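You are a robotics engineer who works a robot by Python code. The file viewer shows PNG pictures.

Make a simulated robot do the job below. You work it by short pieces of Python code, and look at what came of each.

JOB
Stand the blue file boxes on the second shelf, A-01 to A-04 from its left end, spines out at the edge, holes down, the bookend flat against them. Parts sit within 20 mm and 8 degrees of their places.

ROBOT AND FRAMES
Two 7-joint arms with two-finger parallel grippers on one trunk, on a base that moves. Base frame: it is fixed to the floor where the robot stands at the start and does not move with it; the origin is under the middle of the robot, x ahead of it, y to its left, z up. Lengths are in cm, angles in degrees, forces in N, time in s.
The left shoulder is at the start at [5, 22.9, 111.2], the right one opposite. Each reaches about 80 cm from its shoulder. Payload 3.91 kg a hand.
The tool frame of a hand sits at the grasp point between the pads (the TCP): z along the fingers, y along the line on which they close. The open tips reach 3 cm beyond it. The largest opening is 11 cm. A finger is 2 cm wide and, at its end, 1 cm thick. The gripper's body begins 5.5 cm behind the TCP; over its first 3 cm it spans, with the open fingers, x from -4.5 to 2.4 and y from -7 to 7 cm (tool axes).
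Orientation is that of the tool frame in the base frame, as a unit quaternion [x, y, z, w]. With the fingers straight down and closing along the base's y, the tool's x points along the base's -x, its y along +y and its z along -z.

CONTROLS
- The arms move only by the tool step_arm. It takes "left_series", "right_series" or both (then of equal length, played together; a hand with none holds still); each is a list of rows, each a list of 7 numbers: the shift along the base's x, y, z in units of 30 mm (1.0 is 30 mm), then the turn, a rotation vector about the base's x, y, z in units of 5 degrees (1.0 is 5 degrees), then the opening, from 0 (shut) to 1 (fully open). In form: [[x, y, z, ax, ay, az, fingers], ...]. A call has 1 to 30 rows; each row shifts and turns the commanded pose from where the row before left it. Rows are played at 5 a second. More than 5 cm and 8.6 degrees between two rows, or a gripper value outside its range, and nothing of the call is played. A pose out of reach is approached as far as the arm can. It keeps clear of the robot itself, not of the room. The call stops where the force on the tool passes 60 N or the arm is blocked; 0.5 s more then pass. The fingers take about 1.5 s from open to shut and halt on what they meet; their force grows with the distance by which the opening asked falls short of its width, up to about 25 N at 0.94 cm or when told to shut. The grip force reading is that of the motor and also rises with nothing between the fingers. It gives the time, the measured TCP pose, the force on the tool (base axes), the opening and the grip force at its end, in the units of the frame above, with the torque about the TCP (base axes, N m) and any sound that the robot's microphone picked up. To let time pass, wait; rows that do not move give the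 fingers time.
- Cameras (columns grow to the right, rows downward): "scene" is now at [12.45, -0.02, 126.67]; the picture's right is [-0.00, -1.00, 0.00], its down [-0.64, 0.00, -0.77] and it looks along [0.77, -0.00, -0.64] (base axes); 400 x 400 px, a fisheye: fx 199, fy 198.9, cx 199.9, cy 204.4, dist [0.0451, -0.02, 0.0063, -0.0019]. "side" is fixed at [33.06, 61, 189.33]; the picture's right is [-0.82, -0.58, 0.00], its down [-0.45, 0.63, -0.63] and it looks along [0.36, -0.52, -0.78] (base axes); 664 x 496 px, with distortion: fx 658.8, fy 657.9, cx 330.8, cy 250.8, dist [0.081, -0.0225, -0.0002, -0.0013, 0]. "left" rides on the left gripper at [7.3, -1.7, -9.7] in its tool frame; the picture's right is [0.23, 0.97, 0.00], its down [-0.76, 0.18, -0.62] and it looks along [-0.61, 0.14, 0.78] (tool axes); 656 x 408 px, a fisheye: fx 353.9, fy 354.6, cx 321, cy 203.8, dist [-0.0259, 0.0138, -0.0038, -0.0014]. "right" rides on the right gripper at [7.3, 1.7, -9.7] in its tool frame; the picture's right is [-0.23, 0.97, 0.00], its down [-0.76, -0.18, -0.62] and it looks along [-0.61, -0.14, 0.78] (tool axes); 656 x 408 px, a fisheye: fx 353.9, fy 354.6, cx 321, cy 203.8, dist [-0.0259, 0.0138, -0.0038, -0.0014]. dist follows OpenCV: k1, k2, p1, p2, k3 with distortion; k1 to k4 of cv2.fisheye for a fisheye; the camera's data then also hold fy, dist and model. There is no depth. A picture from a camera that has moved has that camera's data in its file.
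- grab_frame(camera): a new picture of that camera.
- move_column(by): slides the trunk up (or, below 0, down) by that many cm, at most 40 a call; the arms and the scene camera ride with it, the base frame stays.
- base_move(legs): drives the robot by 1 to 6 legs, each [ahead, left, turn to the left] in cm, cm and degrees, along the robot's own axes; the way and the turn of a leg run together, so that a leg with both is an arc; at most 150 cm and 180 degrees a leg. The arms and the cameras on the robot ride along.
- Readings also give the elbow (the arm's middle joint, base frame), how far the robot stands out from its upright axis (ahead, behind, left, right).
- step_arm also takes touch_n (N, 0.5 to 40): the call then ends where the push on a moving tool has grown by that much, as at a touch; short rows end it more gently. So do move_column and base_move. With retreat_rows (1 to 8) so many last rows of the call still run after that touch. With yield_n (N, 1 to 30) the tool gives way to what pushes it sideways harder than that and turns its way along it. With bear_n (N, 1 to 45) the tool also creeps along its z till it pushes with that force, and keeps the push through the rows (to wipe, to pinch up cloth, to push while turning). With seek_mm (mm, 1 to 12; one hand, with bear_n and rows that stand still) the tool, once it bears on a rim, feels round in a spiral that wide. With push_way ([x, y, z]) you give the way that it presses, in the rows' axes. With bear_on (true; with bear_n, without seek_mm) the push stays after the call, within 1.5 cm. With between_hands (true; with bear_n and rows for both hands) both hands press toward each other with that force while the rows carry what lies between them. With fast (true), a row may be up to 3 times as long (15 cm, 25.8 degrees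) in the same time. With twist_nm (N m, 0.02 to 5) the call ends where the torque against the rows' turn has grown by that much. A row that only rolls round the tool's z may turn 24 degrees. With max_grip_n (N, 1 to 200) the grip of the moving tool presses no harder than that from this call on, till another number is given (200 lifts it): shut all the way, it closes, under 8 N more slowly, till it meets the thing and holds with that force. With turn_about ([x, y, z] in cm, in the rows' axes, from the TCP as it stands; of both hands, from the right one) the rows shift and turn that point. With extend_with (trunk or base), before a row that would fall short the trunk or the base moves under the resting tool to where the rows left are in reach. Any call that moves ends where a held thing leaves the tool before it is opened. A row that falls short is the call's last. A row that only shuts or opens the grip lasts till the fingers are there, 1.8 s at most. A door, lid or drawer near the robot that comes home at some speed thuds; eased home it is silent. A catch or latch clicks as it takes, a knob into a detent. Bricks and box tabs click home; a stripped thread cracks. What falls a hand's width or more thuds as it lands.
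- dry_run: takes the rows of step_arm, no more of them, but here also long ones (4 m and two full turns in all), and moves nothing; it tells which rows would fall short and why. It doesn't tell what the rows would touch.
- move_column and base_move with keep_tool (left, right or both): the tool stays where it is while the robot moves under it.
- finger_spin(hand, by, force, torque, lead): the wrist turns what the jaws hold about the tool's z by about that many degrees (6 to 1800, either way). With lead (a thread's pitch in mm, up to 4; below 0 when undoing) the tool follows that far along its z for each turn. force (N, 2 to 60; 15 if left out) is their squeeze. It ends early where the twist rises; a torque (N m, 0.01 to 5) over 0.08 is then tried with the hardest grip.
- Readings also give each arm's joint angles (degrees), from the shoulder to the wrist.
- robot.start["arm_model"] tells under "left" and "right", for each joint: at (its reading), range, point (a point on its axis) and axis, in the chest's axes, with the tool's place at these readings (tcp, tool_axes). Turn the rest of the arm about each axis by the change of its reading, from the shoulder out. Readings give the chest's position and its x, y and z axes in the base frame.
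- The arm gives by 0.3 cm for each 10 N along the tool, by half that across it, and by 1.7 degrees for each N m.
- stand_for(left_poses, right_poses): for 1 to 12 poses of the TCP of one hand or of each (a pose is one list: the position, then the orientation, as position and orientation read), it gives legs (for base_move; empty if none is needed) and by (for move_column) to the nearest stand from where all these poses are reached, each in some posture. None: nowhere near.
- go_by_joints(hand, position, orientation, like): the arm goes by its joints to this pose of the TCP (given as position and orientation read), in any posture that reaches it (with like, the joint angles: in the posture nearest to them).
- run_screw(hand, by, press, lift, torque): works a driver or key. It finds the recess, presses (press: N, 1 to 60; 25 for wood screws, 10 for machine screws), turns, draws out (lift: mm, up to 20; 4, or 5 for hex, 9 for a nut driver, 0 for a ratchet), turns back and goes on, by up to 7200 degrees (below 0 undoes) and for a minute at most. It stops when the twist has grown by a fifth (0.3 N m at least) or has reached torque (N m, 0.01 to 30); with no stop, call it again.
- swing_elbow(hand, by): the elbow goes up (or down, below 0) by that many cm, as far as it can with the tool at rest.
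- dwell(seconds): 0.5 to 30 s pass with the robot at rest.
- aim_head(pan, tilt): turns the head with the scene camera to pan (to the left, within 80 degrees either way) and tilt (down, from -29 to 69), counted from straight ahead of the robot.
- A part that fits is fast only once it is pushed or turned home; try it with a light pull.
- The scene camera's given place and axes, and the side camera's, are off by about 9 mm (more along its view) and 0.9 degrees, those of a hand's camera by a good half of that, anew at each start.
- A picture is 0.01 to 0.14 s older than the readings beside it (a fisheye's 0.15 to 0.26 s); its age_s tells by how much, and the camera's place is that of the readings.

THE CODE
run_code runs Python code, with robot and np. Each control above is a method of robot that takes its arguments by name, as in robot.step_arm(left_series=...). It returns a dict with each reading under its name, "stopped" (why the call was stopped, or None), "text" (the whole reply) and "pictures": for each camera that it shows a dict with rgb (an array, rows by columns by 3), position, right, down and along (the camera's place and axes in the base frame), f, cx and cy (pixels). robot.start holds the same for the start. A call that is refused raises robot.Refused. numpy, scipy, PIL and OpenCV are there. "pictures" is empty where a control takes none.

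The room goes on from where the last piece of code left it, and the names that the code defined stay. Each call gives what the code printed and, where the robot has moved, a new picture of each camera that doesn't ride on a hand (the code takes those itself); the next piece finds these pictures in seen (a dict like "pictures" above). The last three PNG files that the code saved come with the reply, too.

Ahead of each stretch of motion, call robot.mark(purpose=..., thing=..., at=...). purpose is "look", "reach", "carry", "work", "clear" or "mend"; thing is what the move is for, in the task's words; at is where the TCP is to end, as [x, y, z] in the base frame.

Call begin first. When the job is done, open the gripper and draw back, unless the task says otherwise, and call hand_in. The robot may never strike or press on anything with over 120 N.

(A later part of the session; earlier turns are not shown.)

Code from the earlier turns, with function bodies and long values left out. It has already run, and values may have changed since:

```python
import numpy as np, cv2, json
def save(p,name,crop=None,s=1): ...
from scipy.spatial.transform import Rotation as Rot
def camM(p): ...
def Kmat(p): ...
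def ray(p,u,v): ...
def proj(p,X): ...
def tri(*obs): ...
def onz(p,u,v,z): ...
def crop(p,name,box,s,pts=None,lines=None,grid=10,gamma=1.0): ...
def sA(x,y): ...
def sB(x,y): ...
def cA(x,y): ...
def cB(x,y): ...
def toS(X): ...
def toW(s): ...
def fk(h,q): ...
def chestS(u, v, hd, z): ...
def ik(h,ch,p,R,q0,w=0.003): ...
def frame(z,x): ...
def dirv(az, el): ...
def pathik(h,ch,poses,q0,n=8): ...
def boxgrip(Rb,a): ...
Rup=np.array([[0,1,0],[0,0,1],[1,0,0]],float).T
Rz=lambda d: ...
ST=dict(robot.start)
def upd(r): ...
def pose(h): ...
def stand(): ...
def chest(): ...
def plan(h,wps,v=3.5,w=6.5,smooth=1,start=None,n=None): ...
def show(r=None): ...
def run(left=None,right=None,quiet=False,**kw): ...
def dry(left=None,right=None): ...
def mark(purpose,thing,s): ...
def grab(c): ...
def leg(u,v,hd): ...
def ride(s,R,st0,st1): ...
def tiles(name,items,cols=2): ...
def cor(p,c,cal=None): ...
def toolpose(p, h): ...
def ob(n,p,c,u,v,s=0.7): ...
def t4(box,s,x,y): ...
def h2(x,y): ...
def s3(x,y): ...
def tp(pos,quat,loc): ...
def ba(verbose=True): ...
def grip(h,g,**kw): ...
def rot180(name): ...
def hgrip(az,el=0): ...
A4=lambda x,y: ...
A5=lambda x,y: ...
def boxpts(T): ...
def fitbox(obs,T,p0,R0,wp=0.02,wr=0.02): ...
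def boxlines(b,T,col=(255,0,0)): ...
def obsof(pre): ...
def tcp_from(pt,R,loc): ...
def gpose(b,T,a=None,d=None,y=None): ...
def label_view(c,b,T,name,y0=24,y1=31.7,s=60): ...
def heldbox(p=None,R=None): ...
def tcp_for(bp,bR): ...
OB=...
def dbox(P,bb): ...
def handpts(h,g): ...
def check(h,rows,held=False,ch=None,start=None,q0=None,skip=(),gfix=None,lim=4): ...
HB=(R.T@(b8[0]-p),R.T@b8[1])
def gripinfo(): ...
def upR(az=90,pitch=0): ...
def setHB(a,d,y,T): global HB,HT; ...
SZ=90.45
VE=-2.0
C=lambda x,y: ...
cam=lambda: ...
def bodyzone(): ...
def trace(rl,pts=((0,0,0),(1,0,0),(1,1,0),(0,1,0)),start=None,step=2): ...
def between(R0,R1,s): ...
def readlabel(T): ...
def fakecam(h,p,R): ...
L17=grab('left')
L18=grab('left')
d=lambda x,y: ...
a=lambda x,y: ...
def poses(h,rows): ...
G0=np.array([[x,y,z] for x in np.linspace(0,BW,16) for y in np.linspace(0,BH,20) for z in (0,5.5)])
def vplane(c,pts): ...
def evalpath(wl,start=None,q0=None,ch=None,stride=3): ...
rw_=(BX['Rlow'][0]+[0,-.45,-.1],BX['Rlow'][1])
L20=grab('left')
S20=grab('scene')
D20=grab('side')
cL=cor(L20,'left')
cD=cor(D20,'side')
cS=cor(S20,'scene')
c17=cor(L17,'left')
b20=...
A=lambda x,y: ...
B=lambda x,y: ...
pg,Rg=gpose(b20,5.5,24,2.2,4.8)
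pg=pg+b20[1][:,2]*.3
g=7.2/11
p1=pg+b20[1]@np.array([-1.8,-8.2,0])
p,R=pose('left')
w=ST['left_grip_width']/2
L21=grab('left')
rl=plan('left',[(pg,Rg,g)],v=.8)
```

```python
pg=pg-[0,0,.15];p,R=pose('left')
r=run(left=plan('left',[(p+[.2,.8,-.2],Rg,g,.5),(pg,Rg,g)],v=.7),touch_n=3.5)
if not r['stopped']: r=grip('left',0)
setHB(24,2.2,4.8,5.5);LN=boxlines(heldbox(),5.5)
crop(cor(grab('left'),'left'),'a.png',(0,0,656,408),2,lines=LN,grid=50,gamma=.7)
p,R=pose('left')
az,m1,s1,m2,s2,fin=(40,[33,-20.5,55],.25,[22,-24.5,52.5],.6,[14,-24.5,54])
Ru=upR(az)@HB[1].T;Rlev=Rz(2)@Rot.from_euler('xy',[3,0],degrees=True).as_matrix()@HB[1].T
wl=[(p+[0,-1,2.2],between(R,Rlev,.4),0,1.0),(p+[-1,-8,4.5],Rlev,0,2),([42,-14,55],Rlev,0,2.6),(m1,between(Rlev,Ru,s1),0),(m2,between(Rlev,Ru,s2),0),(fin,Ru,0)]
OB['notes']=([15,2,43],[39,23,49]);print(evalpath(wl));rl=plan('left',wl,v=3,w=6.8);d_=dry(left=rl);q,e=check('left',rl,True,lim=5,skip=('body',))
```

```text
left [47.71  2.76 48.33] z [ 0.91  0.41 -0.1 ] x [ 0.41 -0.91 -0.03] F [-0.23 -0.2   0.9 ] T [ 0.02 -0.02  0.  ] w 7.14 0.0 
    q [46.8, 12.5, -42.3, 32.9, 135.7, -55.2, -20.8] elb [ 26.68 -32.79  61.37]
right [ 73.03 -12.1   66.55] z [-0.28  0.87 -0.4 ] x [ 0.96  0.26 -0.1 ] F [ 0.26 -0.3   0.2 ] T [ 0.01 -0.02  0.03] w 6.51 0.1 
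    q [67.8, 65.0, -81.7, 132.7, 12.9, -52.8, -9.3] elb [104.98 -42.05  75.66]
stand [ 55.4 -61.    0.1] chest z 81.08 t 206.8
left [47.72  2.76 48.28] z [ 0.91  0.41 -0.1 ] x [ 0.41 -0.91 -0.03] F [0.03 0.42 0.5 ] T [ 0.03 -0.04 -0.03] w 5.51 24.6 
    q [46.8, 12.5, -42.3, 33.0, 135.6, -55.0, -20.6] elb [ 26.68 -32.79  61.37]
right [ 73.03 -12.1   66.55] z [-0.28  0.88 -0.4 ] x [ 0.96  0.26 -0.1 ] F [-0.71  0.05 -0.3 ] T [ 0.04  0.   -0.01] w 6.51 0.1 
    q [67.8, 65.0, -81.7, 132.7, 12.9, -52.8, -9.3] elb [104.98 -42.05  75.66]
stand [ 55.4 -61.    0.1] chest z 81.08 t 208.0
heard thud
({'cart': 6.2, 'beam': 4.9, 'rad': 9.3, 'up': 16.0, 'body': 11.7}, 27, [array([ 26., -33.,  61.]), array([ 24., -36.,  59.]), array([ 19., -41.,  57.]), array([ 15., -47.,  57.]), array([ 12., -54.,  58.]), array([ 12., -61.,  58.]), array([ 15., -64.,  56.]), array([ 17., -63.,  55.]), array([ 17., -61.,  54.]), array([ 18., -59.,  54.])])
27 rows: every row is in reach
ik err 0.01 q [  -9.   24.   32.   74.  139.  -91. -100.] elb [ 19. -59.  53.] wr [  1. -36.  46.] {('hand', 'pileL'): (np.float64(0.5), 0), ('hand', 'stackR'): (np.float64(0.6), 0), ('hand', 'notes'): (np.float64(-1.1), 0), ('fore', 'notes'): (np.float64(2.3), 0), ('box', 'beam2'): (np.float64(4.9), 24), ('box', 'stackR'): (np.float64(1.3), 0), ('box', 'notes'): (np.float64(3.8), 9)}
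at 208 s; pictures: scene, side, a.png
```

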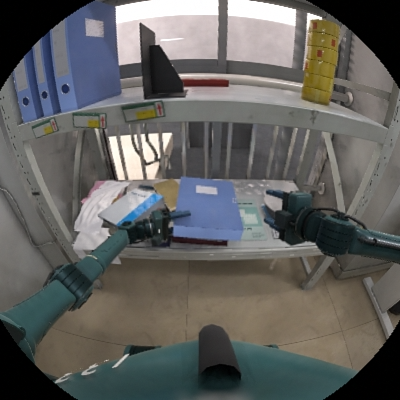

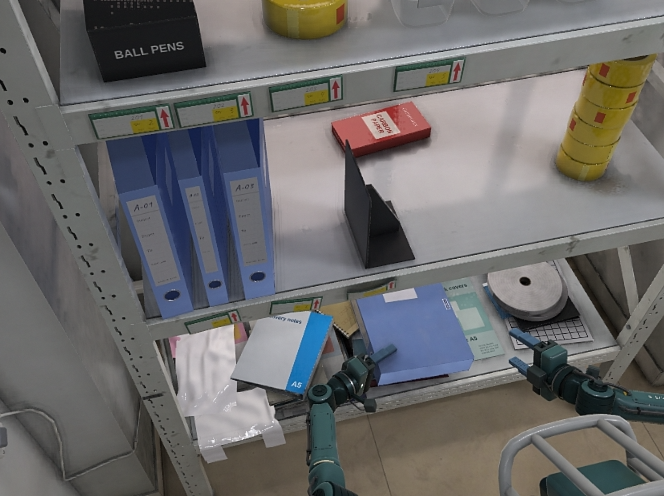

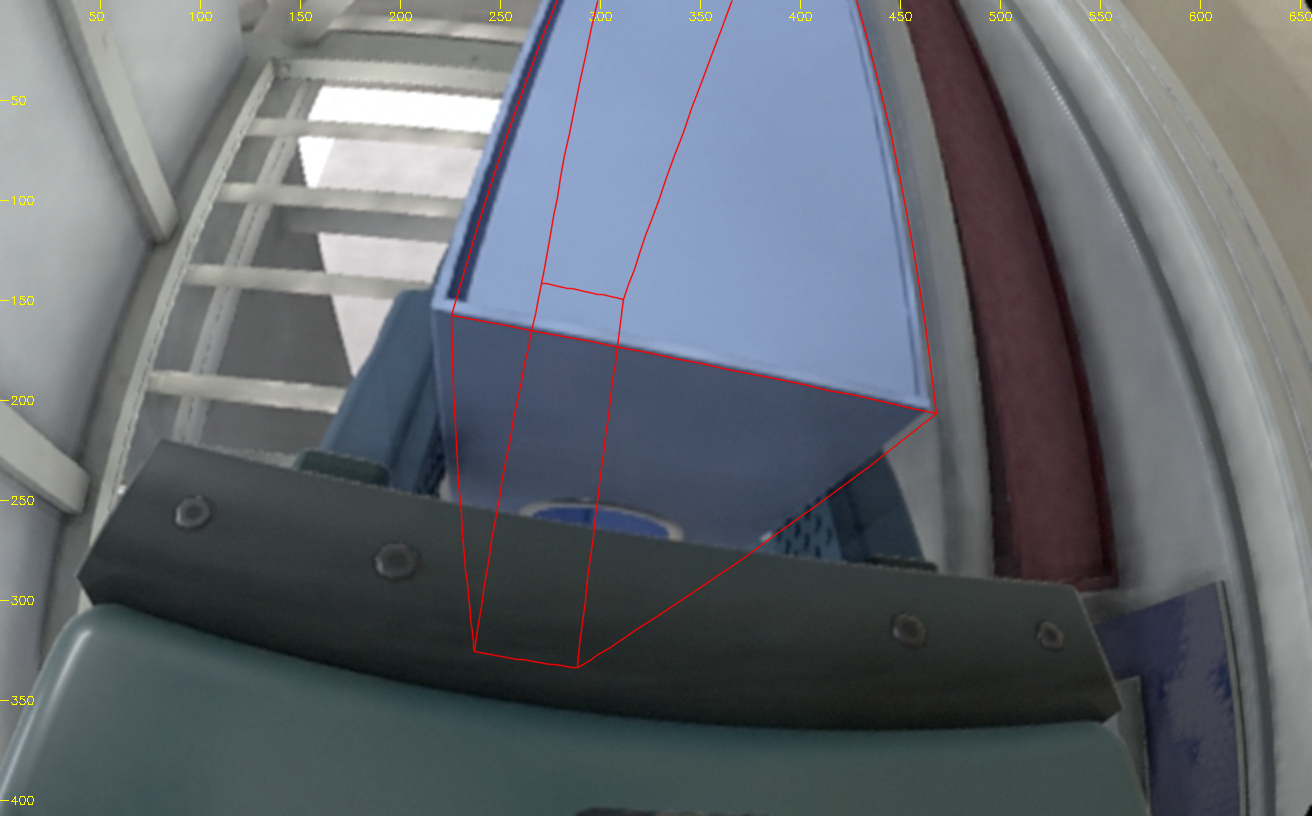

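```python
mark('carry','blue file box',fin)
r=run(left=rl);assert not r['stopped']
b=heldbox();print('max v',(G0@b[1].T+b[0])[:,1].max())
crop(cor(grab('scene'),'scene'),'a.png',(0,100,260,400),4,lines=boxlines(b,5.5),grid=20)
assert np.abs(np.array(ST['left_ft_force'])[:2]).max()<2.5 and ST['left_grip_width']>5.3
mark('carry','blue file box',[14,-24.5,91])
r=upd(robot.move_column(by=37));show(r)
OB['A3']=([17.5,-2,90],[23.3,22,122.3]);OB['A3lid']=([17.5,10,90],[27,22,122.3])
pt,Rt=tcp_for([26.2,VE,SZ],Rup);print(pt);p,R=pose('left')
for az,pre in [(74,[24,-25,98.3]),(68,[22,-24,98.3])]:
    wl=[([17,-25.5,96.5],between(R,upR(az)@HB[1].T,.4),0),(pre,upR(az)@HB[1].T,0),(pt+[0,-12,2.2],upR(83)@HB[1].T,0,1.9),(pt+[.3,-4,1.4],Rt,0,1.7),(pt+[0,-.1,.8],Rt,0,1.2)]
    rl=plan('left',wl,v=2,w=5.5);d_=dry(left=rl);check('left',rl,True,skip=('body',),lim=3)
```

```text
left [ 14.07 -24.67  54.12] z [0.7  0.58 0.41] x [ 0.31  0.26 -0.91] F [ 0.32 -0.52 -1.1 ] T [-0.12  0.17 -0.01] w 5.51 25.4 
    q [-10.3, 25.5, 29.8, 74.3, 142.3, -89.4, -102.1] elb [ 17.92 -59.31  53.85]
right [ 73.02 -12.1   66.51] z [-0.28  0.88 -0.4 ] x [ 0.96  0.26 -0.1 ] F [0.46 0.53 0.7 ] T [0.04 0.01 0.01] w 6.51 0.2 
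    q [67.9, 65.0, -81.7, 132.7, 13.0, -52.8, -9.4] elb [105.39 -41.83  75.6 ]
stand [ 55.4 -61.    0.1] chest z 81.21 t 213.9
max v -8.86883183675461
left [ 14.06 -24.58  91.02] z [0.7  0.58 0.4 ] x [ 0.31  0.26 -0.91] F [-0.25  0.44 -1.8 ] T [-0.14  0.15  0.03] w 5.51 24.4 
    q [-10.5, 25.9, 29.7, 74.7, 142.5, -88.9, -101.9] elb [ 18.01 -59.43  90.44]
right [ 72.82 -12.16 103.36] z [-0.28  0.88 -0.4 ] x [ 0.96  0.26 -0.1 ] F [-0.97  0.35 -0.3 ] T [0.03 0.01 0.03] w 6.51 0.1 
    q [68.5, 65.0, -82.1, 132.8, 13.3, -52.9, -9.3] elb [105.34 -41.89 112.86]
stand [ 55.4 -61.    0.1] chest z 117.95 t 218.9
[28.95  0.2  95.25]
25 rows: left hand would fall short: row 20 (row 20: the arm would meet the robot's body; short by 0.8 cm and 1.0 degrees; another posture of the arm reaches the last pose; with extend_with the robot looks for a place from which the rows are in reach)
ik err 0.01 q [  16.  -13.   22.   81.  124.  -29. -137.] elb [ 38. -46.  89.] wr [ 29. -17.  88.] {('hand', 'beam2'): (np.float64(0.7), 24), ('hand', 'A3'): (np.float64(1.0), 23), ('box', 'beam2'): (np.float64(0.8), 24), ('box', 'A3'): (np.float64(2.9), 24), ('box', 'A3lid'): (np.float64(-0.8), 24)}
24 rows: left hand would fall short: row 19 (row 19: the arm would meet the robot's body; short by 1.6 cm and 1.0 degrees; another posture of the arm reaches the last pose; with extend_with the robot looks for a place from which the rows are in reach)
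ik err 0.01 q [  16.  -13.   22.   81.  123.  -29. -137.] elb [ 38. -46.  89.] wr [ 29. -17.  88.] {('hand', 'beam2'): (np.float64(0.7), 23), ('hand', 'A3'): (np.float64(1.0), 23), ('box', 'beam2'): (np.float64(0.8), 23), ('box', 'A3'): (np.float64(2.9), 23), ('box', 'A3lid'): (np.float64(-0.8), 22)}
at 219 s; pictures: scene, side, a.png
```

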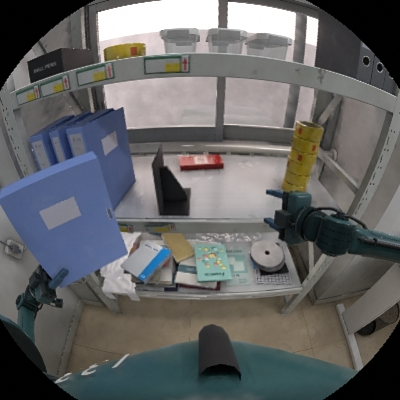

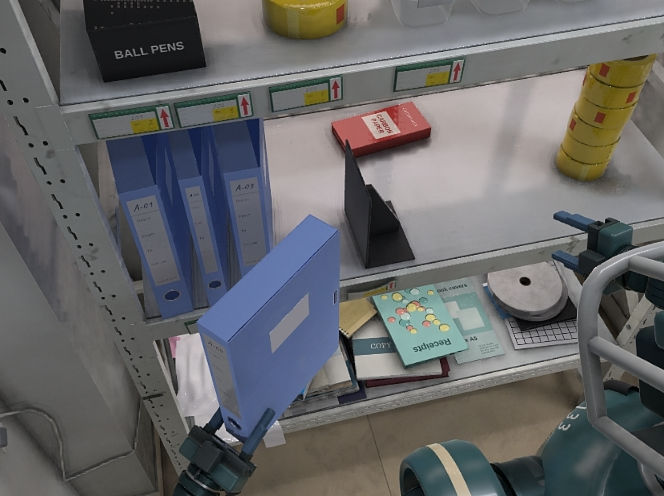

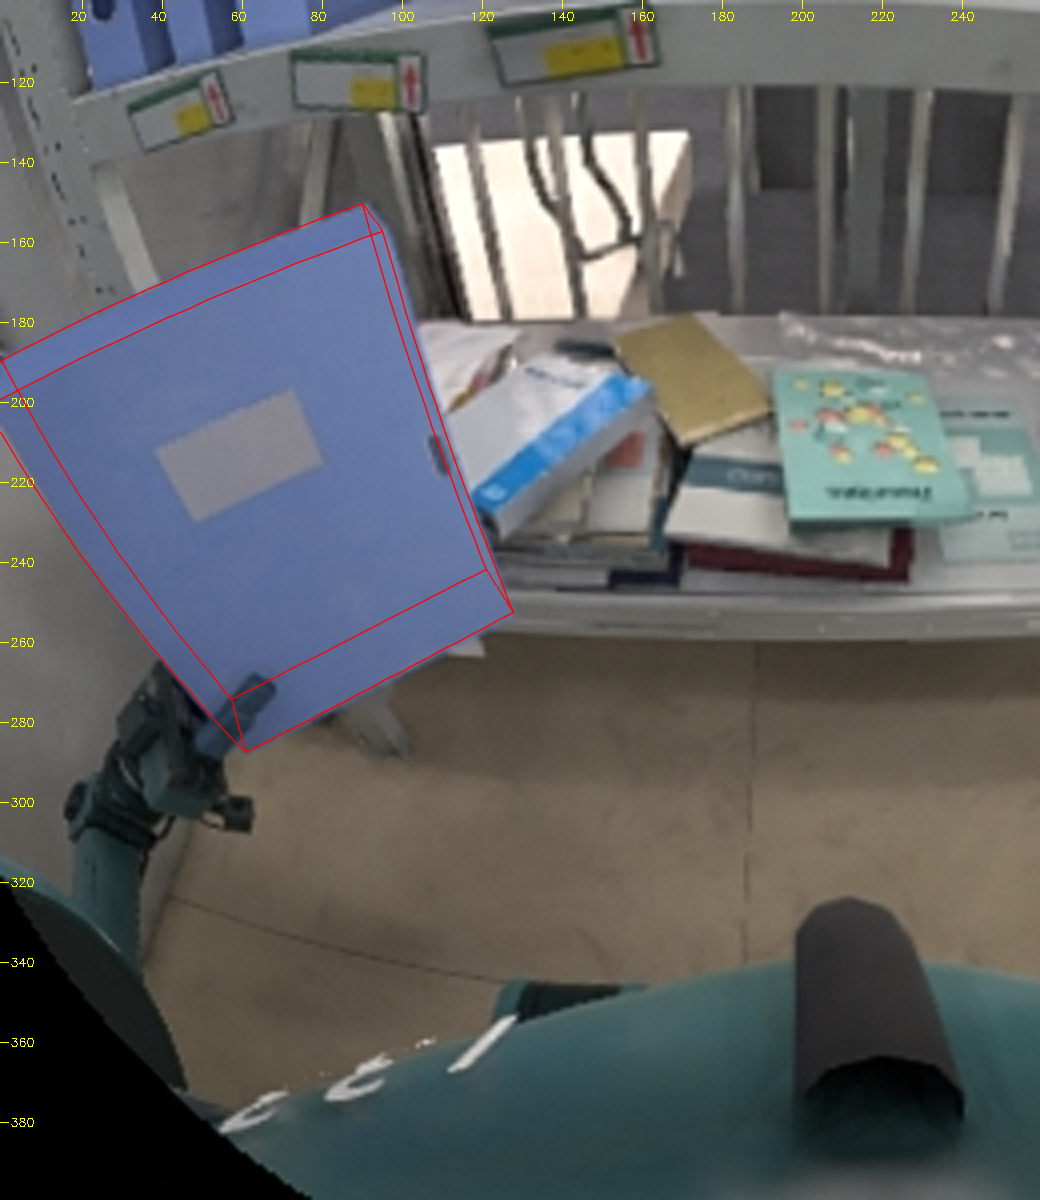

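```python
p,R=pose('left')
def entry(azf,uf,az1,u1):
    pt,Rt=tcp_for([uf,VE+.2,SZ],upR(azf));Ra=upR(az1)@HB[1].T
    wl=[([17,-25.5,96.5],between(R,Ra,.45),0),([u1,-22.5,98],Ra,0),(pt+[-2.2,-11,2.2],upR((az1+azf)/2)@HB[1].T,0,1.9),(pt+[-.4,-3.5,1.4],upR(azf-1.5)@HB[1].T,0,1.7),(pt+[0,-.1,.8],Rt,0,1.2)]
    return pt,Rt,wl
for a_ in [(87,26.1,70,23),(85,26.1,68,22),(83,26.0,66,21)]:
    pt,Rt,wl=entry(*a_);rl=plan('left',wl,v=2,w=5.5);d_=dry(left=rl+plan('left',[(pt-[0,0,.5],None)],start=(wl[-1][0],Rt),smooth=0));check('left',rl,True,skip=('body',),lim=3)
```

```text
24 rows: every row is in reach
ik err 0.01 q [  16.  -12.   22.   81.  120.  -31. -132.] elb [ 38. -46.  89.] wr [ 28. -17.  88.] {('hand', 'beam2'): (np.float64(0.6), 22), ('hand', 'A3'): (np.float64(0.8), 19), ('box', 'beam2'): (np.float64(0.8), 22), ('box', 'A3'): (np.float64(2.3), 16), ('box', 'A3lid'): (np.float64(-0.2), 19)}
24 rows: every row is in reach
ik err 0.01 q [  16.  -11.   22.   81.  119.  -32. -129.] elb [ 37. -46.  89.] wr [ 28. -17.  88.] {('hand', 'beam2'): (np.float64(0.7), 22), ('hand', 'A3'): (np.float64(0.8), 19), ('box', 'beam2'): (np.float64(0.8), 22), ('box', 'A3'): (np.float64(2.5), 16), ('box', 'A3lid'): (np.float64(0.2), 22)}
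24 rows: every row is in reach
ik err 0.01 q [  16.   -9.   21.   81.  118.  -33. -126.] elb [ 36. -46.  89.] wr [ 27. -17.  88.] {('hand', 'beam2'): (np.float64(0.8), 22), ('hand', 'A3'): (np.float64(0.8), 22), ('box', 'beam2'): (np.float64(0.8), 22), ('box', 'A3'): (np.float64(2.6), 16), ('box', 'A3lid'): (np.float64(0.5), 22)}
at 219 s; pictures: scene, side
```

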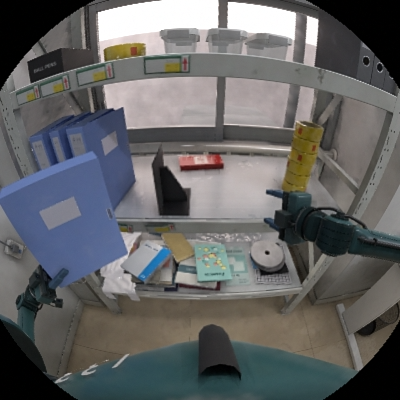

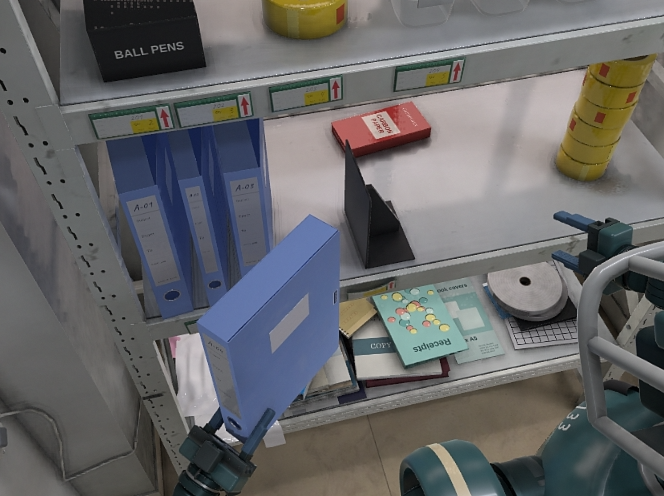

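```python
import inspect
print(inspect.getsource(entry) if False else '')
p,R=pose('left'); print(p,R)
print(pose('right')); print(stand(), chest())
pt,Rt,wl=entry(85,26.1,68,22)
print(pt,Rt)
for w in wl: print(np.round(w[0],2), w[2:], np.round(w[1][:,2],2))
rl=plan('left',wl,v=2,w=5.5)
print(len(rl))
d_=dry(left=rl); print(d_['text'])
s=grab('side'); sc=grab('scene'); l=grab('left')
from PIL import Image
Image.fromarray(s['rgb']).save('/tmp/a_side.png'); Image.fromarray(sc['rgb']).resize((800,800)).save('/tmp/a_scene.png'); Image.fromarray(l['rgb']).save('/tmp/a_left.png')
```

```text
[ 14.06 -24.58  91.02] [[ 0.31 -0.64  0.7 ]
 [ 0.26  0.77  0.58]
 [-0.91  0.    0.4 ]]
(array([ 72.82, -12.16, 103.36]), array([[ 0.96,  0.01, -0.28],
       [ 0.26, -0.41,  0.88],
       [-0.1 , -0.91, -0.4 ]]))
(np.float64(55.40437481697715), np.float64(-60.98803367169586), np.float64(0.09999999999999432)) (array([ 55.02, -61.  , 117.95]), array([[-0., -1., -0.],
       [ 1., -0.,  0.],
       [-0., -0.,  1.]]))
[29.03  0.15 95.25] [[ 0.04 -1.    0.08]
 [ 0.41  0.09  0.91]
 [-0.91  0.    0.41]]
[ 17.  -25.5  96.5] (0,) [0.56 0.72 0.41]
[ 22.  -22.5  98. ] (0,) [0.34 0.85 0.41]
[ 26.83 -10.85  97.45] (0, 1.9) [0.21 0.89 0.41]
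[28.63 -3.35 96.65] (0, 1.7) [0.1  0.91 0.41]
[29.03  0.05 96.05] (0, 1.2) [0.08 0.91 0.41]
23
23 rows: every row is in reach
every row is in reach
at 219 s; pictures: scene, side, a_side.png, a_scene.png, a_left.png
```

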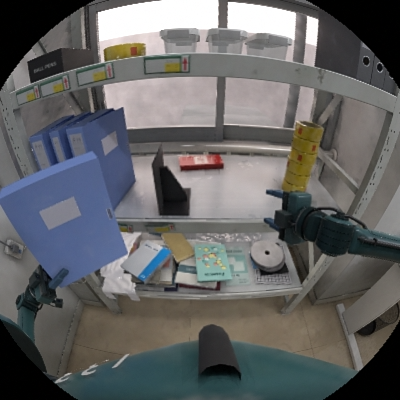

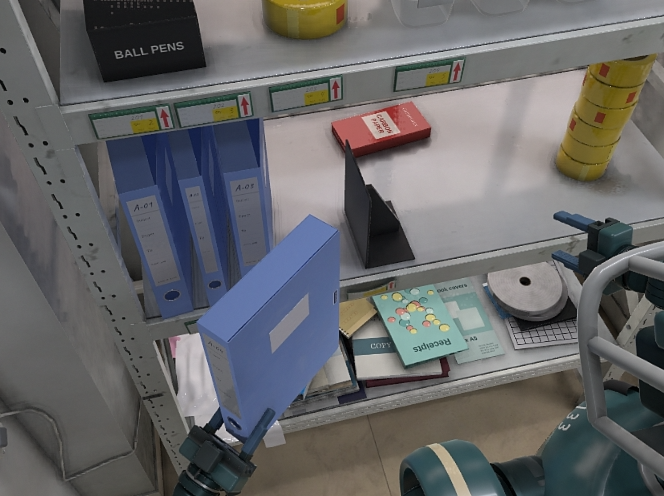

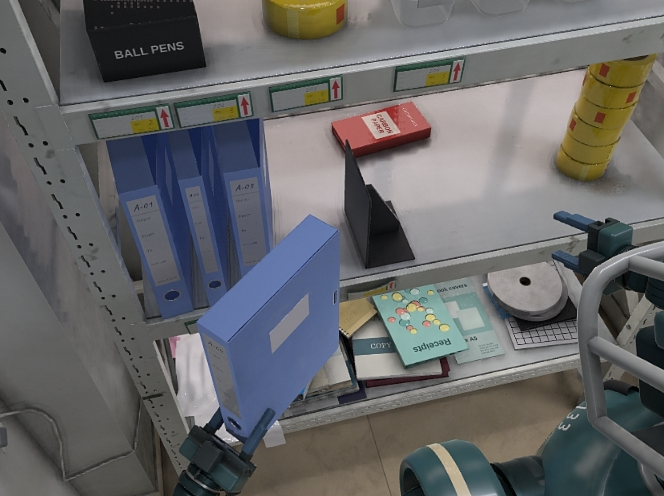

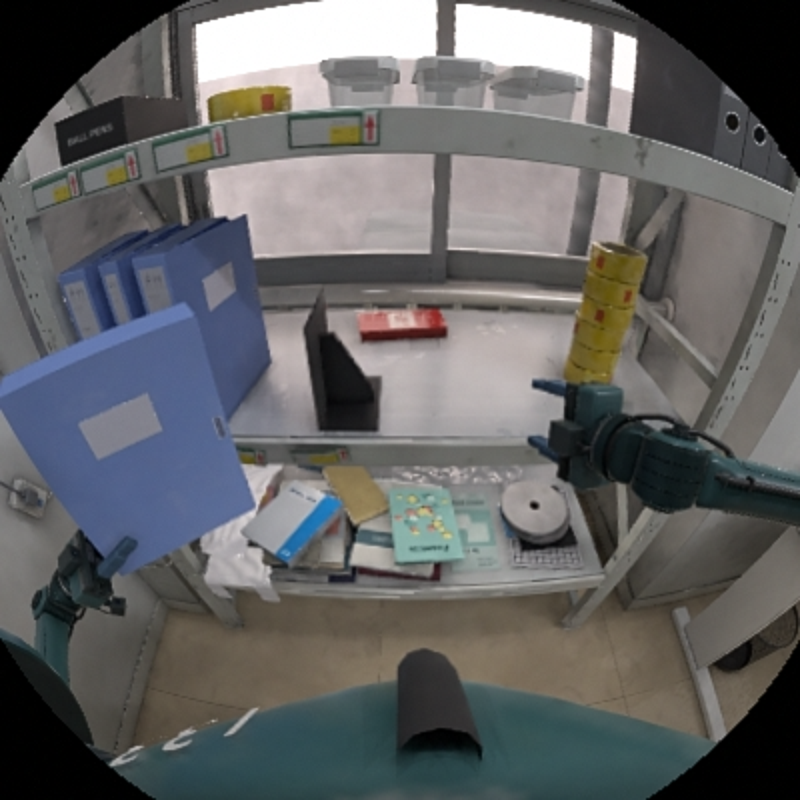

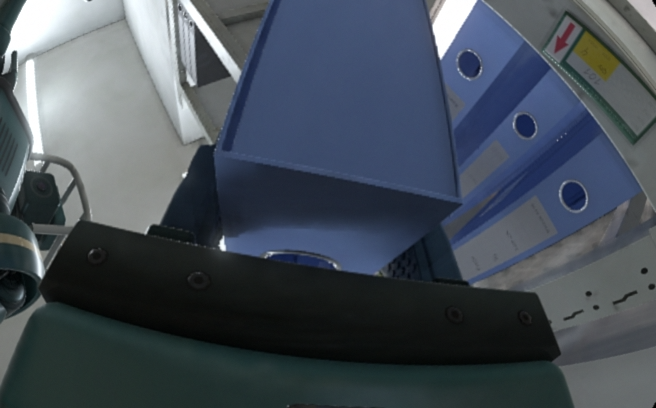

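```python
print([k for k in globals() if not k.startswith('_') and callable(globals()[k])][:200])
print(check('left',rl,True,skip=('body',),lim=2.0) if True else None)
print(OB.keys())
print(heldbox())
```

```text
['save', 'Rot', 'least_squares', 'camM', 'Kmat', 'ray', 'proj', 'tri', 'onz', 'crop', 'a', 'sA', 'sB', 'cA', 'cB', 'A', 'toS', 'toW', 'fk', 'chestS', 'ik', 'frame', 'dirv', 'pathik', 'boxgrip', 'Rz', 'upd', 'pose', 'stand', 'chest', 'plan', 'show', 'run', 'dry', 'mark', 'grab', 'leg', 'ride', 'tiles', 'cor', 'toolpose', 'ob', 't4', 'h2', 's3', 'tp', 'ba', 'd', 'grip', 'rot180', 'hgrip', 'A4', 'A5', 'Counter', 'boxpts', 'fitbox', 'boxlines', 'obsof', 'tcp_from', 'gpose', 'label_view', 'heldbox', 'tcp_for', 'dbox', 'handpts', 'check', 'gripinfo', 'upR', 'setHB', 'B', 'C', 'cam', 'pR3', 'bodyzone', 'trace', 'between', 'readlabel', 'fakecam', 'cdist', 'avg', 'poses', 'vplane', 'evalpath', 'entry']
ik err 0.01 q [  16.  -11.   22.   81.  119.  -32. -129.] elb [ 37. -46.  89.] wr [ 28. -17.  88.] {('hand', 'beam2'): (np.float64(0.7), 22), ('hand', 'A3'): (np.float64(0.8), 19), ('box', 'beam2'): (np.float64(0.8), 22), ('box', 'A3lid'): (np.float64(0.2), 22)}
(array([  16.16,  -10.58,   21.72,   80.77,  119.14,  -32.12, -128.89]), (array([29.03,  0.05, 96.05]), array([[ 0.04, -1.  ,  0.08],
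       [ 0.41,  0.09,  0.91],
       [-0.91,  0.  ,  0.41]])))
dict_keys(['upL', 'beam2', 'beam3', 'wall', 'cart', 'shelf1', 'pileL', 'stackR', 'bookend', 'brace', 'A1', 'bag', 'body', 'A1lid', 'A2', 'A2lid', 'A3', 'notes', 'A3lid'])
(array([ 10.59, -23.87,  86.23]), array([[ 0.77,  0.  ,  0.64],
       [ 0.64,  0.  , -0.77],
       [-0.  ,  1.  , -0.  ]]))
at 219 s; pictures: none, as the robot has not moved
```

```python
mark('carry','A-04',pt)
r=run(left=rl)
print(pose('left'))
if r['stopped'] is None:
    r=run(left=plan('left',[(pt+[0,0,.1],Rt,0,.25),(pt-[0,0,.8],Rt,0,.2)],smooth=0),touch_n=3)
print(pose('left'), heldbox())
l=grab('left'); Image.fromarray(l['rgb']).save('/tmp/a_left.png')
```

```text
STOPPED stopped in row 21 (left hand): the arm was blocked (arm near the robot's body); the commanded pose is now the measured one
left [28.59 -3.79 96.71] z [0.11 0.9  0.42] x [ 0.06  0.41 -0.91] F [-1.23  0.66 -1.3 ] T [-0.19  0.02  0.02] w 5.51 25.2 
    q [7.0, -2.9, 12.9, 90.0, 131.2, -26.6, -129.4] elb [ 33.31 -50.25  87.51]
right [ 72.83 -12.14 103.41] z [-0.28  0.88 -0.4 ] x [ 0.96  0.26 -0.1 ] F [ 0.45  0.39 -0.6 ] T [-0.02 -0.02 -0.03] w 6.51 0.0 
    q [68.2, 64.9, -82.2, 132.7, 12.8, -52.8, -9.0] elb [105.43 -41.82 112.76]
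stand [ 55.4 -61.    0.1] chest z 118.14 t 223.7
(array([28.59, -3.79, 96.71]), array([[ 0.06, -0.99,  0.11],
       [ 0.41,  0.12,  0.9 ],
       [-0.91, -0.01,  0.42]]))
(array([28.59, -3.79, 96.71]), array([[ 0.06, -0.99,  0.11],
       [ 0.41,  0.12,  0.9 ],
       [-0.91, -0.01,  0.42]])) (array([25.65, -5.59, 91.86]), array([[ 0.12, -0.01,  0.99],
       [ 0.99, -0.01, -0.12],
       [ 0.01,  1.  ,  0.01]]))
at 224 s; pictures: scene, side, a_left.png
```

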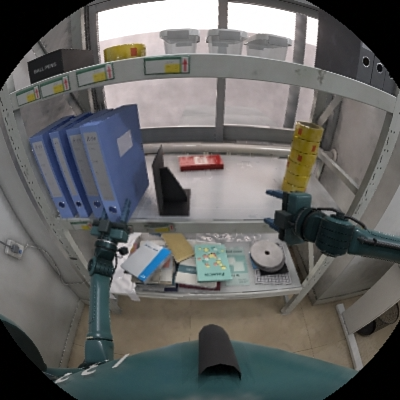

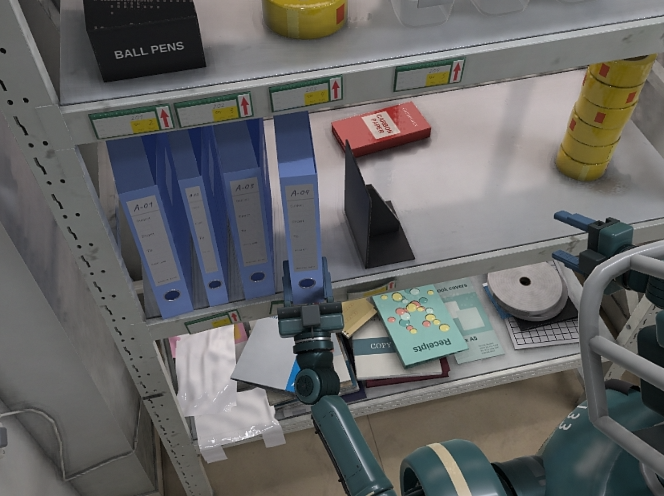

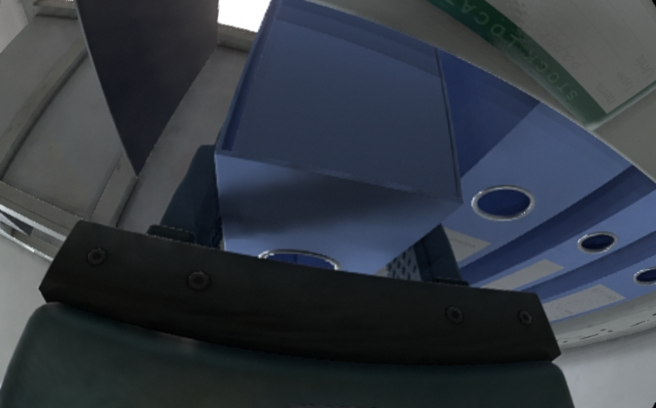

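```python
rl2=plan('left',[(np.array([29.0,-1.2,96.2]),Rt,0,1.0),(np.array([29.03,0.1,95.9]),Rt,0,.7)],v=1,w=3)
print(len(rl2)); print(np.round(rl2,2))
d_=dry(left=rl2); print(d_['text'])
print(crop('side' if False else seen['side'],'z_side',(100,160,360,340),3) if False else '')
im=Image.fromarray(seen['side']['rgb']).crop((100,150,360,340)).resize((1040,760),Image.LANCZOS); im.save('/tmp/z_side.png')
```

```text
7
[[ 0.05 -0.06 -0.01  0.02 -0.    0.04  0.  ]
 [ 0.15 -0.17 -0.04  0.05 -0.01  0.11  0.  ]
 [ 0.19 -0.23 -0.06  0.06 -0.01  0.15  0.  ]
 [ 0.18 -0.2  -0.06  0.04 -0.01  0.11  0.  ]
 [ 0.16 -0.16 -0.05  0.01 -0.    0.03  0.  ]
 [ 0.12 -0.1  -0.04  0.    0.    0.    0.  ]
 [ 0.04 -0.03 -0.01  0.    0.    0.    0.  ]]
7 rows: every row is in reach
every row is in reach
at 224 s; pictures: scene, side, z_side.png
```

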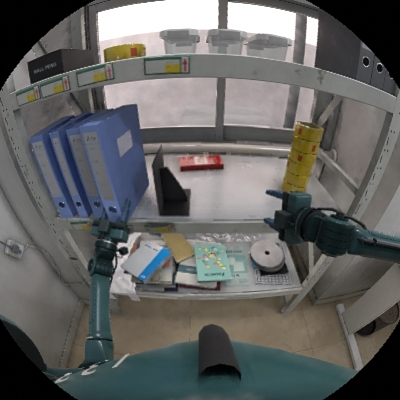

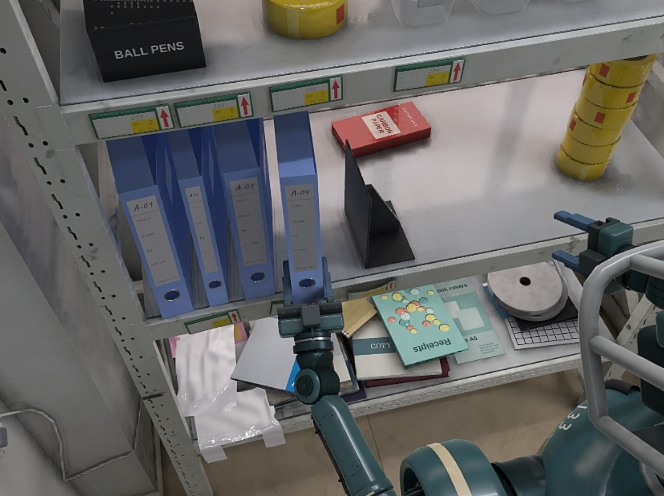

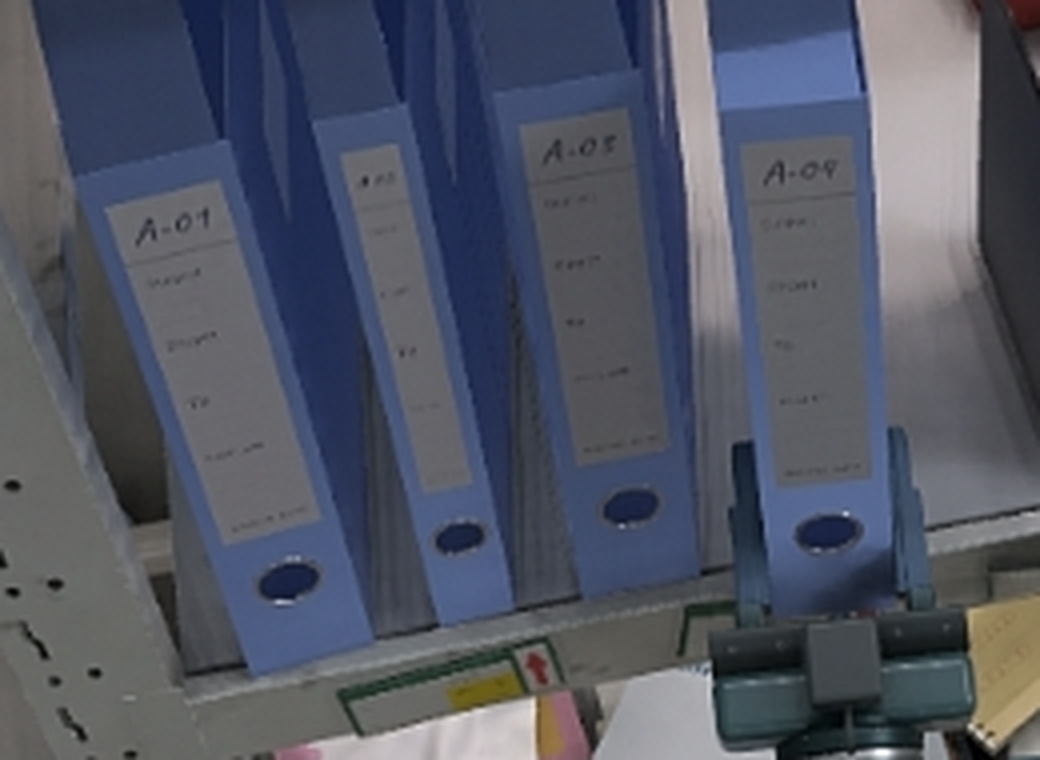

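```python
mark('carry','A-04',pt)
r=run(left=rl2)
if r['stopped'] is None:
    r=run(left=plan('left',[(pt+[0,0,.1],Rt,0,.25),(pt-[0,0,.8],Rt,0,.2)],smooth=0),touch_n=3)
print(pose('left'), heldbox())
l=grab('left'); Image.fromarray(l['rgb']).save('/tmp/a_left.png')
```

```text
left [29.01 -0.07 95.92] z [0.09 0.91 0.4 ] x [ 0.03  0.4  -0.92] F [ 0.3   0.26 -1.5 ] T [-0.18  0.01  0.01] w 5.51 24.8 
    q [13.8, -3.9, 13.3, 80.8, 133.7, -26.6, -136.7] elb [ 33.97 -46.68  88.72]
right [ 72.84 -11.96 103.3 ] z [-0.28  0.88 -0.4 ] x [ 0.96  0.26 -0.1 ] F [-0.54 -0.6  -0.7 ] T [-0.05 -0.02  0.03] w 6.51 0.1 
    q [68.2, 64.9, -82.2, 132.7, 12.8, -52.8, -9.0] elb [105.43 -41.82 112.76]
stand [ 55.4 -61.    0.1] chest z 118.15 t 225.5
STOPPED stopped in row 5 (left hand): the force on the tool changed by as much as was asked; the commanded pose now lies on the row's line, as far along as the tool got
left [28.96  0.31 95.25] z [0.08 0.91 0.41] x [ 0.03  0.41 -0.91] F [ 0.12 -1.21  1.8 ] T [-0.29  0.11  0.03] w 5.51 24.2 
    q [14.9, -4.5, 14.5, 77.9, 135.8, -29.4, -139.6] elb [ 34.09 -46.35  88.71]
right [ 72.85 -11.99 103.3 ] z [-0.28  0.88 -0.4 ] x [ 0.96  0.26 -0.1 ] F [ 0.75 -0.41  0.1 ] T [ 0.01 -0.01  0.  ] w 6.51 0.1 
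    q [68.2, 64.9, -82.2, 132.7, 12.8, -52.8, -9.0] elb [105.43 -41.82 112.76]
stand [ 55.4 -61.    0.1] chest z 118.14 t 227.1
(array([28.96,  0.31, 95.25]), array([[ 0.03, -1.  ,  0.08],
       [ 0.41,  0.09,  0.91],
       [-0.91,  0.  ,  0.41]])) (array([26.02, -1.6 , 90.43]), array([[ 0.09,  0.  ,  1.  ],
       [ 1.  , -0.01, -0.09],
       [ 0.01,  1.  , -0.  ]]))
at 227 s; pictures: scene, side, a_left.png
```

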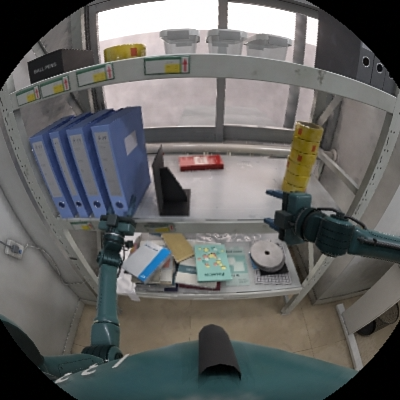

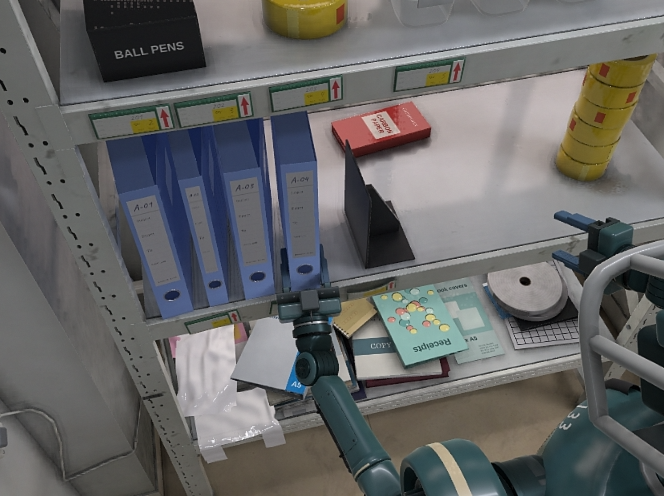

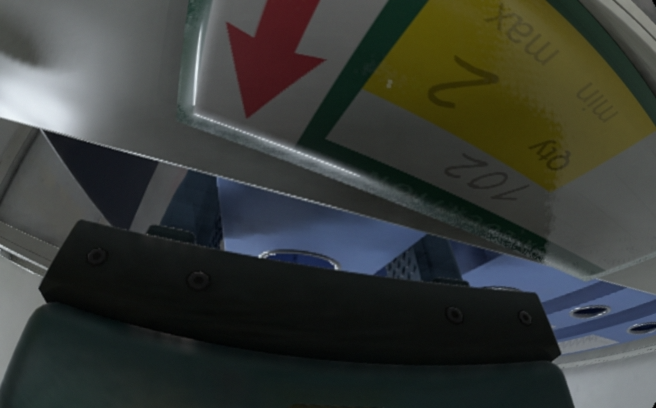

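```python
p,R=pose('left')
g=6.8/11
Rb=Rz(-18)@R if True else R
print(Rb, R)
ro=plan('left',[(p+[0.2,0,0],R,g,.07)],smooth=0)
print(np.round(ro,3))
```

```text
[[ 0.16 -0.92  0.36]
 [ 0.38  0.39  0.84]
 [-0.91  0.    0.41]] [[ 0.03 -1.    0.08]
 [ 0.41  0.09  0.91]
 [-0.91  0.    0.41]]
[[-0.01 -0.01  0.    0.    0.    0.    0.15]
 [-0.01 -0.01  0.    0.    0.    0.    0.31]
 [-0.01 -0.01  0.    0.    0.    0.    0.46]
 [-0.01 -0.01  0.    0.    0.    0.    0.62]]
at 227 s; pictures: none, as the robot has not moved
```

```python
ro=plan('left',[(p+[0.2,0,0],R,g,.07)],smooth=0,n=3)
ro=[list(x[:6])+[g] for x in ro]
print(np.round(ro,3))
ax=np.array([R[0,2],R[1,2],0]); ax/=np.linalg.norm(ax)
p0=p+[0.2,0,0]
wl=[(p0-3*ax,R,g,.9),(p0-6.5*ax,R,g,1.6),(np.array([24,-12.5,96.5]),Rz(-12)@R,g,2.4),(np.array([17,-17,97]),Rz(-25)@R,g,2.4)]
rb=plan('left',wl,v=2,w=5,start=(p0,R,g))
print(len(rb)); print(np.round(rb,2))
d_=dry(left=ro+[list(x) for x in rb]); print(d_['text'])
```

```text
[[-0.01 -0.02  0.    0.    0.    0.    0.62]
 [-0.01 -0.02  0.    0.    0.    0.    0.62]
 [-0.01 -0.02  0.    0.    0.    0.    0.62]]
Traceback (most recent call last):
  File "code85", line 8, in <module>
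    rb=plan('left',wl,v=2,w=5,start=(p0,R,g))
  File "code5", line 13, in plan
    p,R=start if start is not None else pose(h);g=GR[h]
    ^^^
ValueError: too many values to unpack (expected 2)
at 227 s; pictures: none, as the robot has not moved
```

```python
rb=plan('left',wl,v=2,w=5,start=(p0,R))
rb=[list(x[:6])+[g] for x in rb]
print(len(rb)); print(np.round(rb,2))
d_=dry(left=ro+rb); print(d_['text'])
```

```text
15
[[-0.05  0.05  0.    0.    0.    0.    0.62]
 [-0.14  0.14  0.    0.    0.    0.    0.62]
 [-0.18  0.19  0.    0.    0.    0.    0.62]
 [-0.19  0.2   0.    0.    0.    0.    0.62]
 [-0.25  0.25  0.    0.    0.    0.    0.62]
 [-0.33  0.34  0.    0.    0.    0.    0.62]
 [-0.32  0.46  0.03  0.   -0.   -0.17  0.62]
 [-0.23  0.65  0.09 -0.   -0.   -0.51  0.62]
 [-0.18  0.74  0.12 -0.   -0.   -0.7   0.62]
 [-0.14  0.75  0.11 -0.    0.   -0.71  0.62]
 [-0.02  0.76  0.08  0.   -0.   -0.72  0.62]
 [ 0.08  0.77  0.06  0.    0.   -0.73  0.62]
 [ 0.11  0.77  0.05 -0.    0.   -0.73  0.62]
 [ 0.08  0.58  0.04 -0.    0.   -0.55  0.62]
 [ 0.03  0.19  0.01  0.   -0.   -0.18  0.62]]
18 rows: every row is in reach
every row is in reach
at 227 s; pictures: scene, side
```

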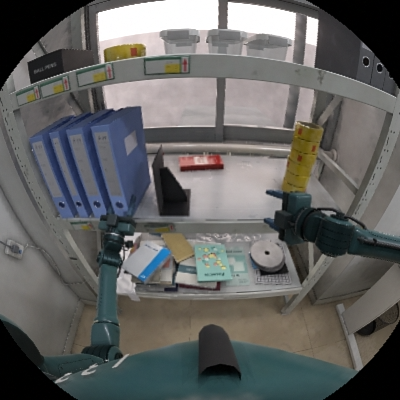

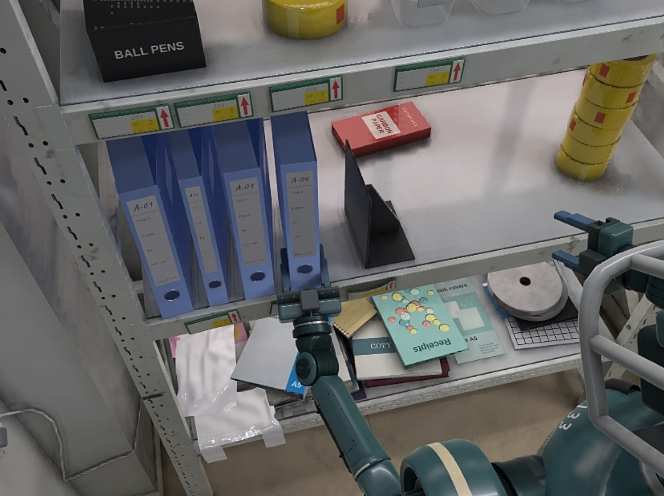

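```python
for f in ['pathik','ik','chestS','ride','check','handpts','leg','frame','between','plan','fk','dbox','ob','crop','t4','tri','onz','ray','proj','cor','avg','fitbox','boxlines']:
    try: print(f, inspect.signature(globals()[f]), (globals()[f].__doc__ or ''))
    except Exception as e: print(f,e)
for k,v in OB.items(): print(k, v)
print(ST.keys() if hasattr(ST,'keys') else ST)
```

```text
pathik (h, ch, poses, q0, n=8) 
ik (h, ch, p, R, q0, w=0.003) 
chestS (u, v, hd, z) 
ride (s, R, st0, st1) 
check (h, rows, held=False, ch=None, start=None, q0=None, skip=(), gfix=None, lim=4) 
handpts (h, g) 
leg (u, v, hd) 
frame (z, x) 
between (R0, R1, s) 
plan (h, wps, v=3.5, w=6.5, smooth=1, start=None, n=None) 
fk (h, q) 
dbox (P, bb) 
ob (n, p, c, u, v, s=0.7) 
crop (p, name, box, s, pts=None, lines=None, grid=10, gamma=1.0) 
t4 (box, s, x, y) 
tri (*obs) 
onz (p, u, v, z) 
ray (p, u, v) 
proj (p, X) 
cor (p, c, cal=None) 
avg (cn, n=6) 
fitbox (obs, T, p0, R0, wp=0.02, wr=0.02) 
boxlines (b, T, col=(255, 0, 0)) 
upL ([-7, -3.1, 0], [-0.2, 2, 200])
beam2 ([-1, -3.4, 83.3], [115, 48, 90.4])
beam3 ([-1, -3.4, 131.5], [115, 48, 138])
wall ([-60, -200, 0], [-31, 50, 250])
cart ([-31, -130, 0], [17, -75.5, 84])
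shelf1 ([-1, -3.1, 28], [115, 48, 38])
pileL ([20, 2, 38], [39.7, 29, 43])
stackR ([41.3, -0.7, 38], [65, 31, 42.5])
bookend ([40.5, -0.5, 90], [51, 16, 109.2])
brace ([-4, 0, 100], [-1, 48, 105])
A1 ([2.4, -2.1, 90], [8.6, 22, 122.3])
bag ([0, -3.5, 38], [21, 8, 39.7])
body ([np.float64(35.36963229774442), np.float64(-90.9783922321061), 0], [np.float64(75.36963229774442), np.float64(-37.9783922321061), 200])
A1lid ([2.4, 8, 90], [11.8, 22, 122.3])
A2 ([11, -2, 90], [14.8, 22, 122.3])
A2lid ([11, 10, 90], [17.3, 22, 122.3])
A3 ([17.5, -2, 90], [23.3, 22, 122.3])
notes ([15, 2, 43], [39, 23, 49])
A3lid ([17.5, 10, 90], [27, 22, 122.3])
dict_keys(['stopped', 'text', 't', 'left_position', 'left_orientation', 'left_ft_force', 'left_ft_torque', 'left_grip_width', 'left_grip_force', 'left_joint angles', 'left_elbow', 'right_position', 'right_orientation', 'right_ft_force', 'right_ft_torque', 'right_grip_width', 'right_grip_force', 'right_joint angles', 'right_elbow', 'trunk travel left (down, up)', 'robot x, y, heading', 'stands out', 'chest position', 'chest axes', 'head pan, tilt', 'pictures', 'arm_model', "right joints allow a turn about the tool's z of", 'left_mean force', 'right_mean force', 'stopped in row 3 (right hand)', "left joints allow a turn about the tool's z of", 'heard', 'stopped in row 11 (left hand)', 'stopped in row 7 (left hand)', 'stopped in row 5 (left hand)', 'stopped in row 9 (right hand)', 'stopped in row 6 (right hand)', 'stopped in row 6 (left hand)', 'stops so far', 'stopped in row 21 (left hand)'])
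at 227 s; pictures: none, as the robot has not moved
```

```python
Z=np.array([0,0,1.])
pr,Rr=pose('right'); qr=np.array(ST['right_joint angles'],float)
print(qr, [ (j['range']) for j in robot.start['arm_model']['right']['joints']] if 'joints' in robot.start['arm_model']['right'] else robot.start['arm_model']['right'].keys())
st0=stand()
Rg=frame(dirv(180,-30),-Z); print(Rg)
for st1 in [(55,-50,25),(52,-42,20),(54,-47,22),(50,-50,20)]:
    ch0=chestS(st0[0],st0[1],st0[2],118.1); ch1=chestS(*st1,118.1)
    pre=np.array([56,7.6,SZ+12.5])
    p_b,R_b=ride(pre,Rg,st1,st0)
    poses_=[(pr,Rr),(p_b,R_b)]
    try:
        out=pathik('right',ch0,poses_,qr,n=12)
        print(st1,np.round(p_b,1),out if not isinstance(out,(list,tuple)) else [np.round(o,1) if isinstance(o,np.ndarray) else o for o in out][-3:])
    except Exception as e: print('err',e)
```

```text
[ 68.2  64.9 -82.2 132.7  12.8 -52.8  -9. ] dict_keys(['at', 'range', 'point', 'axis', 'slides', 'tcp', 'tool_axes'])
[[ 0.5  -0.   -0.87]
 [-0.   -1.    0.  ]
 [-0.87  0.   -0.5 ]]
right [ 72.8 -12.  103.3] q [ 68.  64. -82. 132.  13. -54.  -9.] err 0.00 elb [105. -41. 113.] wr [ 78. -29. 111.]
right [ 80.6  -9.2 103. ] q [ 67.  69. -71.  96. 131. -47. -61.] err 0.02 elb [107. -44. 114.] wr [ 95. -16. 112.]
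(55, -50, 25) [ 80.6  -9.2 103. ] [ 66.99  69.43 -71.13  96.07 130.95 -46.81 -60.74]
right [ 72.8 -12.  103.3] q [ 68.  64. -82. 132.  13. -54.  -9.] err 0.00 elb [105. -41. 113.] wr [ 78. -29. 111.]
right [ 76.  -15.7 103. ] q [ 67.  75. -74. 112. 129. -41. -57.] err 0.02 elb [108. -47. 115.] wr [ 92. -21. 112.]
(52, -42, 20) [ 76.  -15.7 103. ] [ 66.87  74.91 -74.06 111.85 128.83 -41.19 -57.  ]
right [ 72.8 -12.  103.3] q [ 68.  64. -82. 132.  13. -54.  -9.] err 0.00 elb [105. -41. 113.] wr [ 78. -29. 111.]
right [ 77.6 -11.1 103. ] q [ 67.  69. -72. 101. 129. -45. -58.] err 0.02 elb [107. -44. 114.] wr [ 93. -17. 112.]
(54, -47, 22) [ 77.6 -11.1 103. ] [ 66.91  69.31 -71.71 101.3  129.06 -45.13 -58.39]
right [ 72.8 -12.  103.3] q [ 68.  64. -82. 132.  13. -54.  -9.] err 0.00 elb [105. -41. 113.] wr [ 78. -29. 111.]
right [ 80.7  -8.9 103. ] q [ 68.  67. -71.  91. 134. -53. -66.] err 0.02 elb [106. -43. 113.] wr [ 96. -14. 112.]
(50, -50, 20) [ 80.7  -8.9 103. ] [ 67.55  66.98 -70.69  91.33 133.83 -53.01 -66.25]
at 227 s; pictures: none, as the robot has not moved
```

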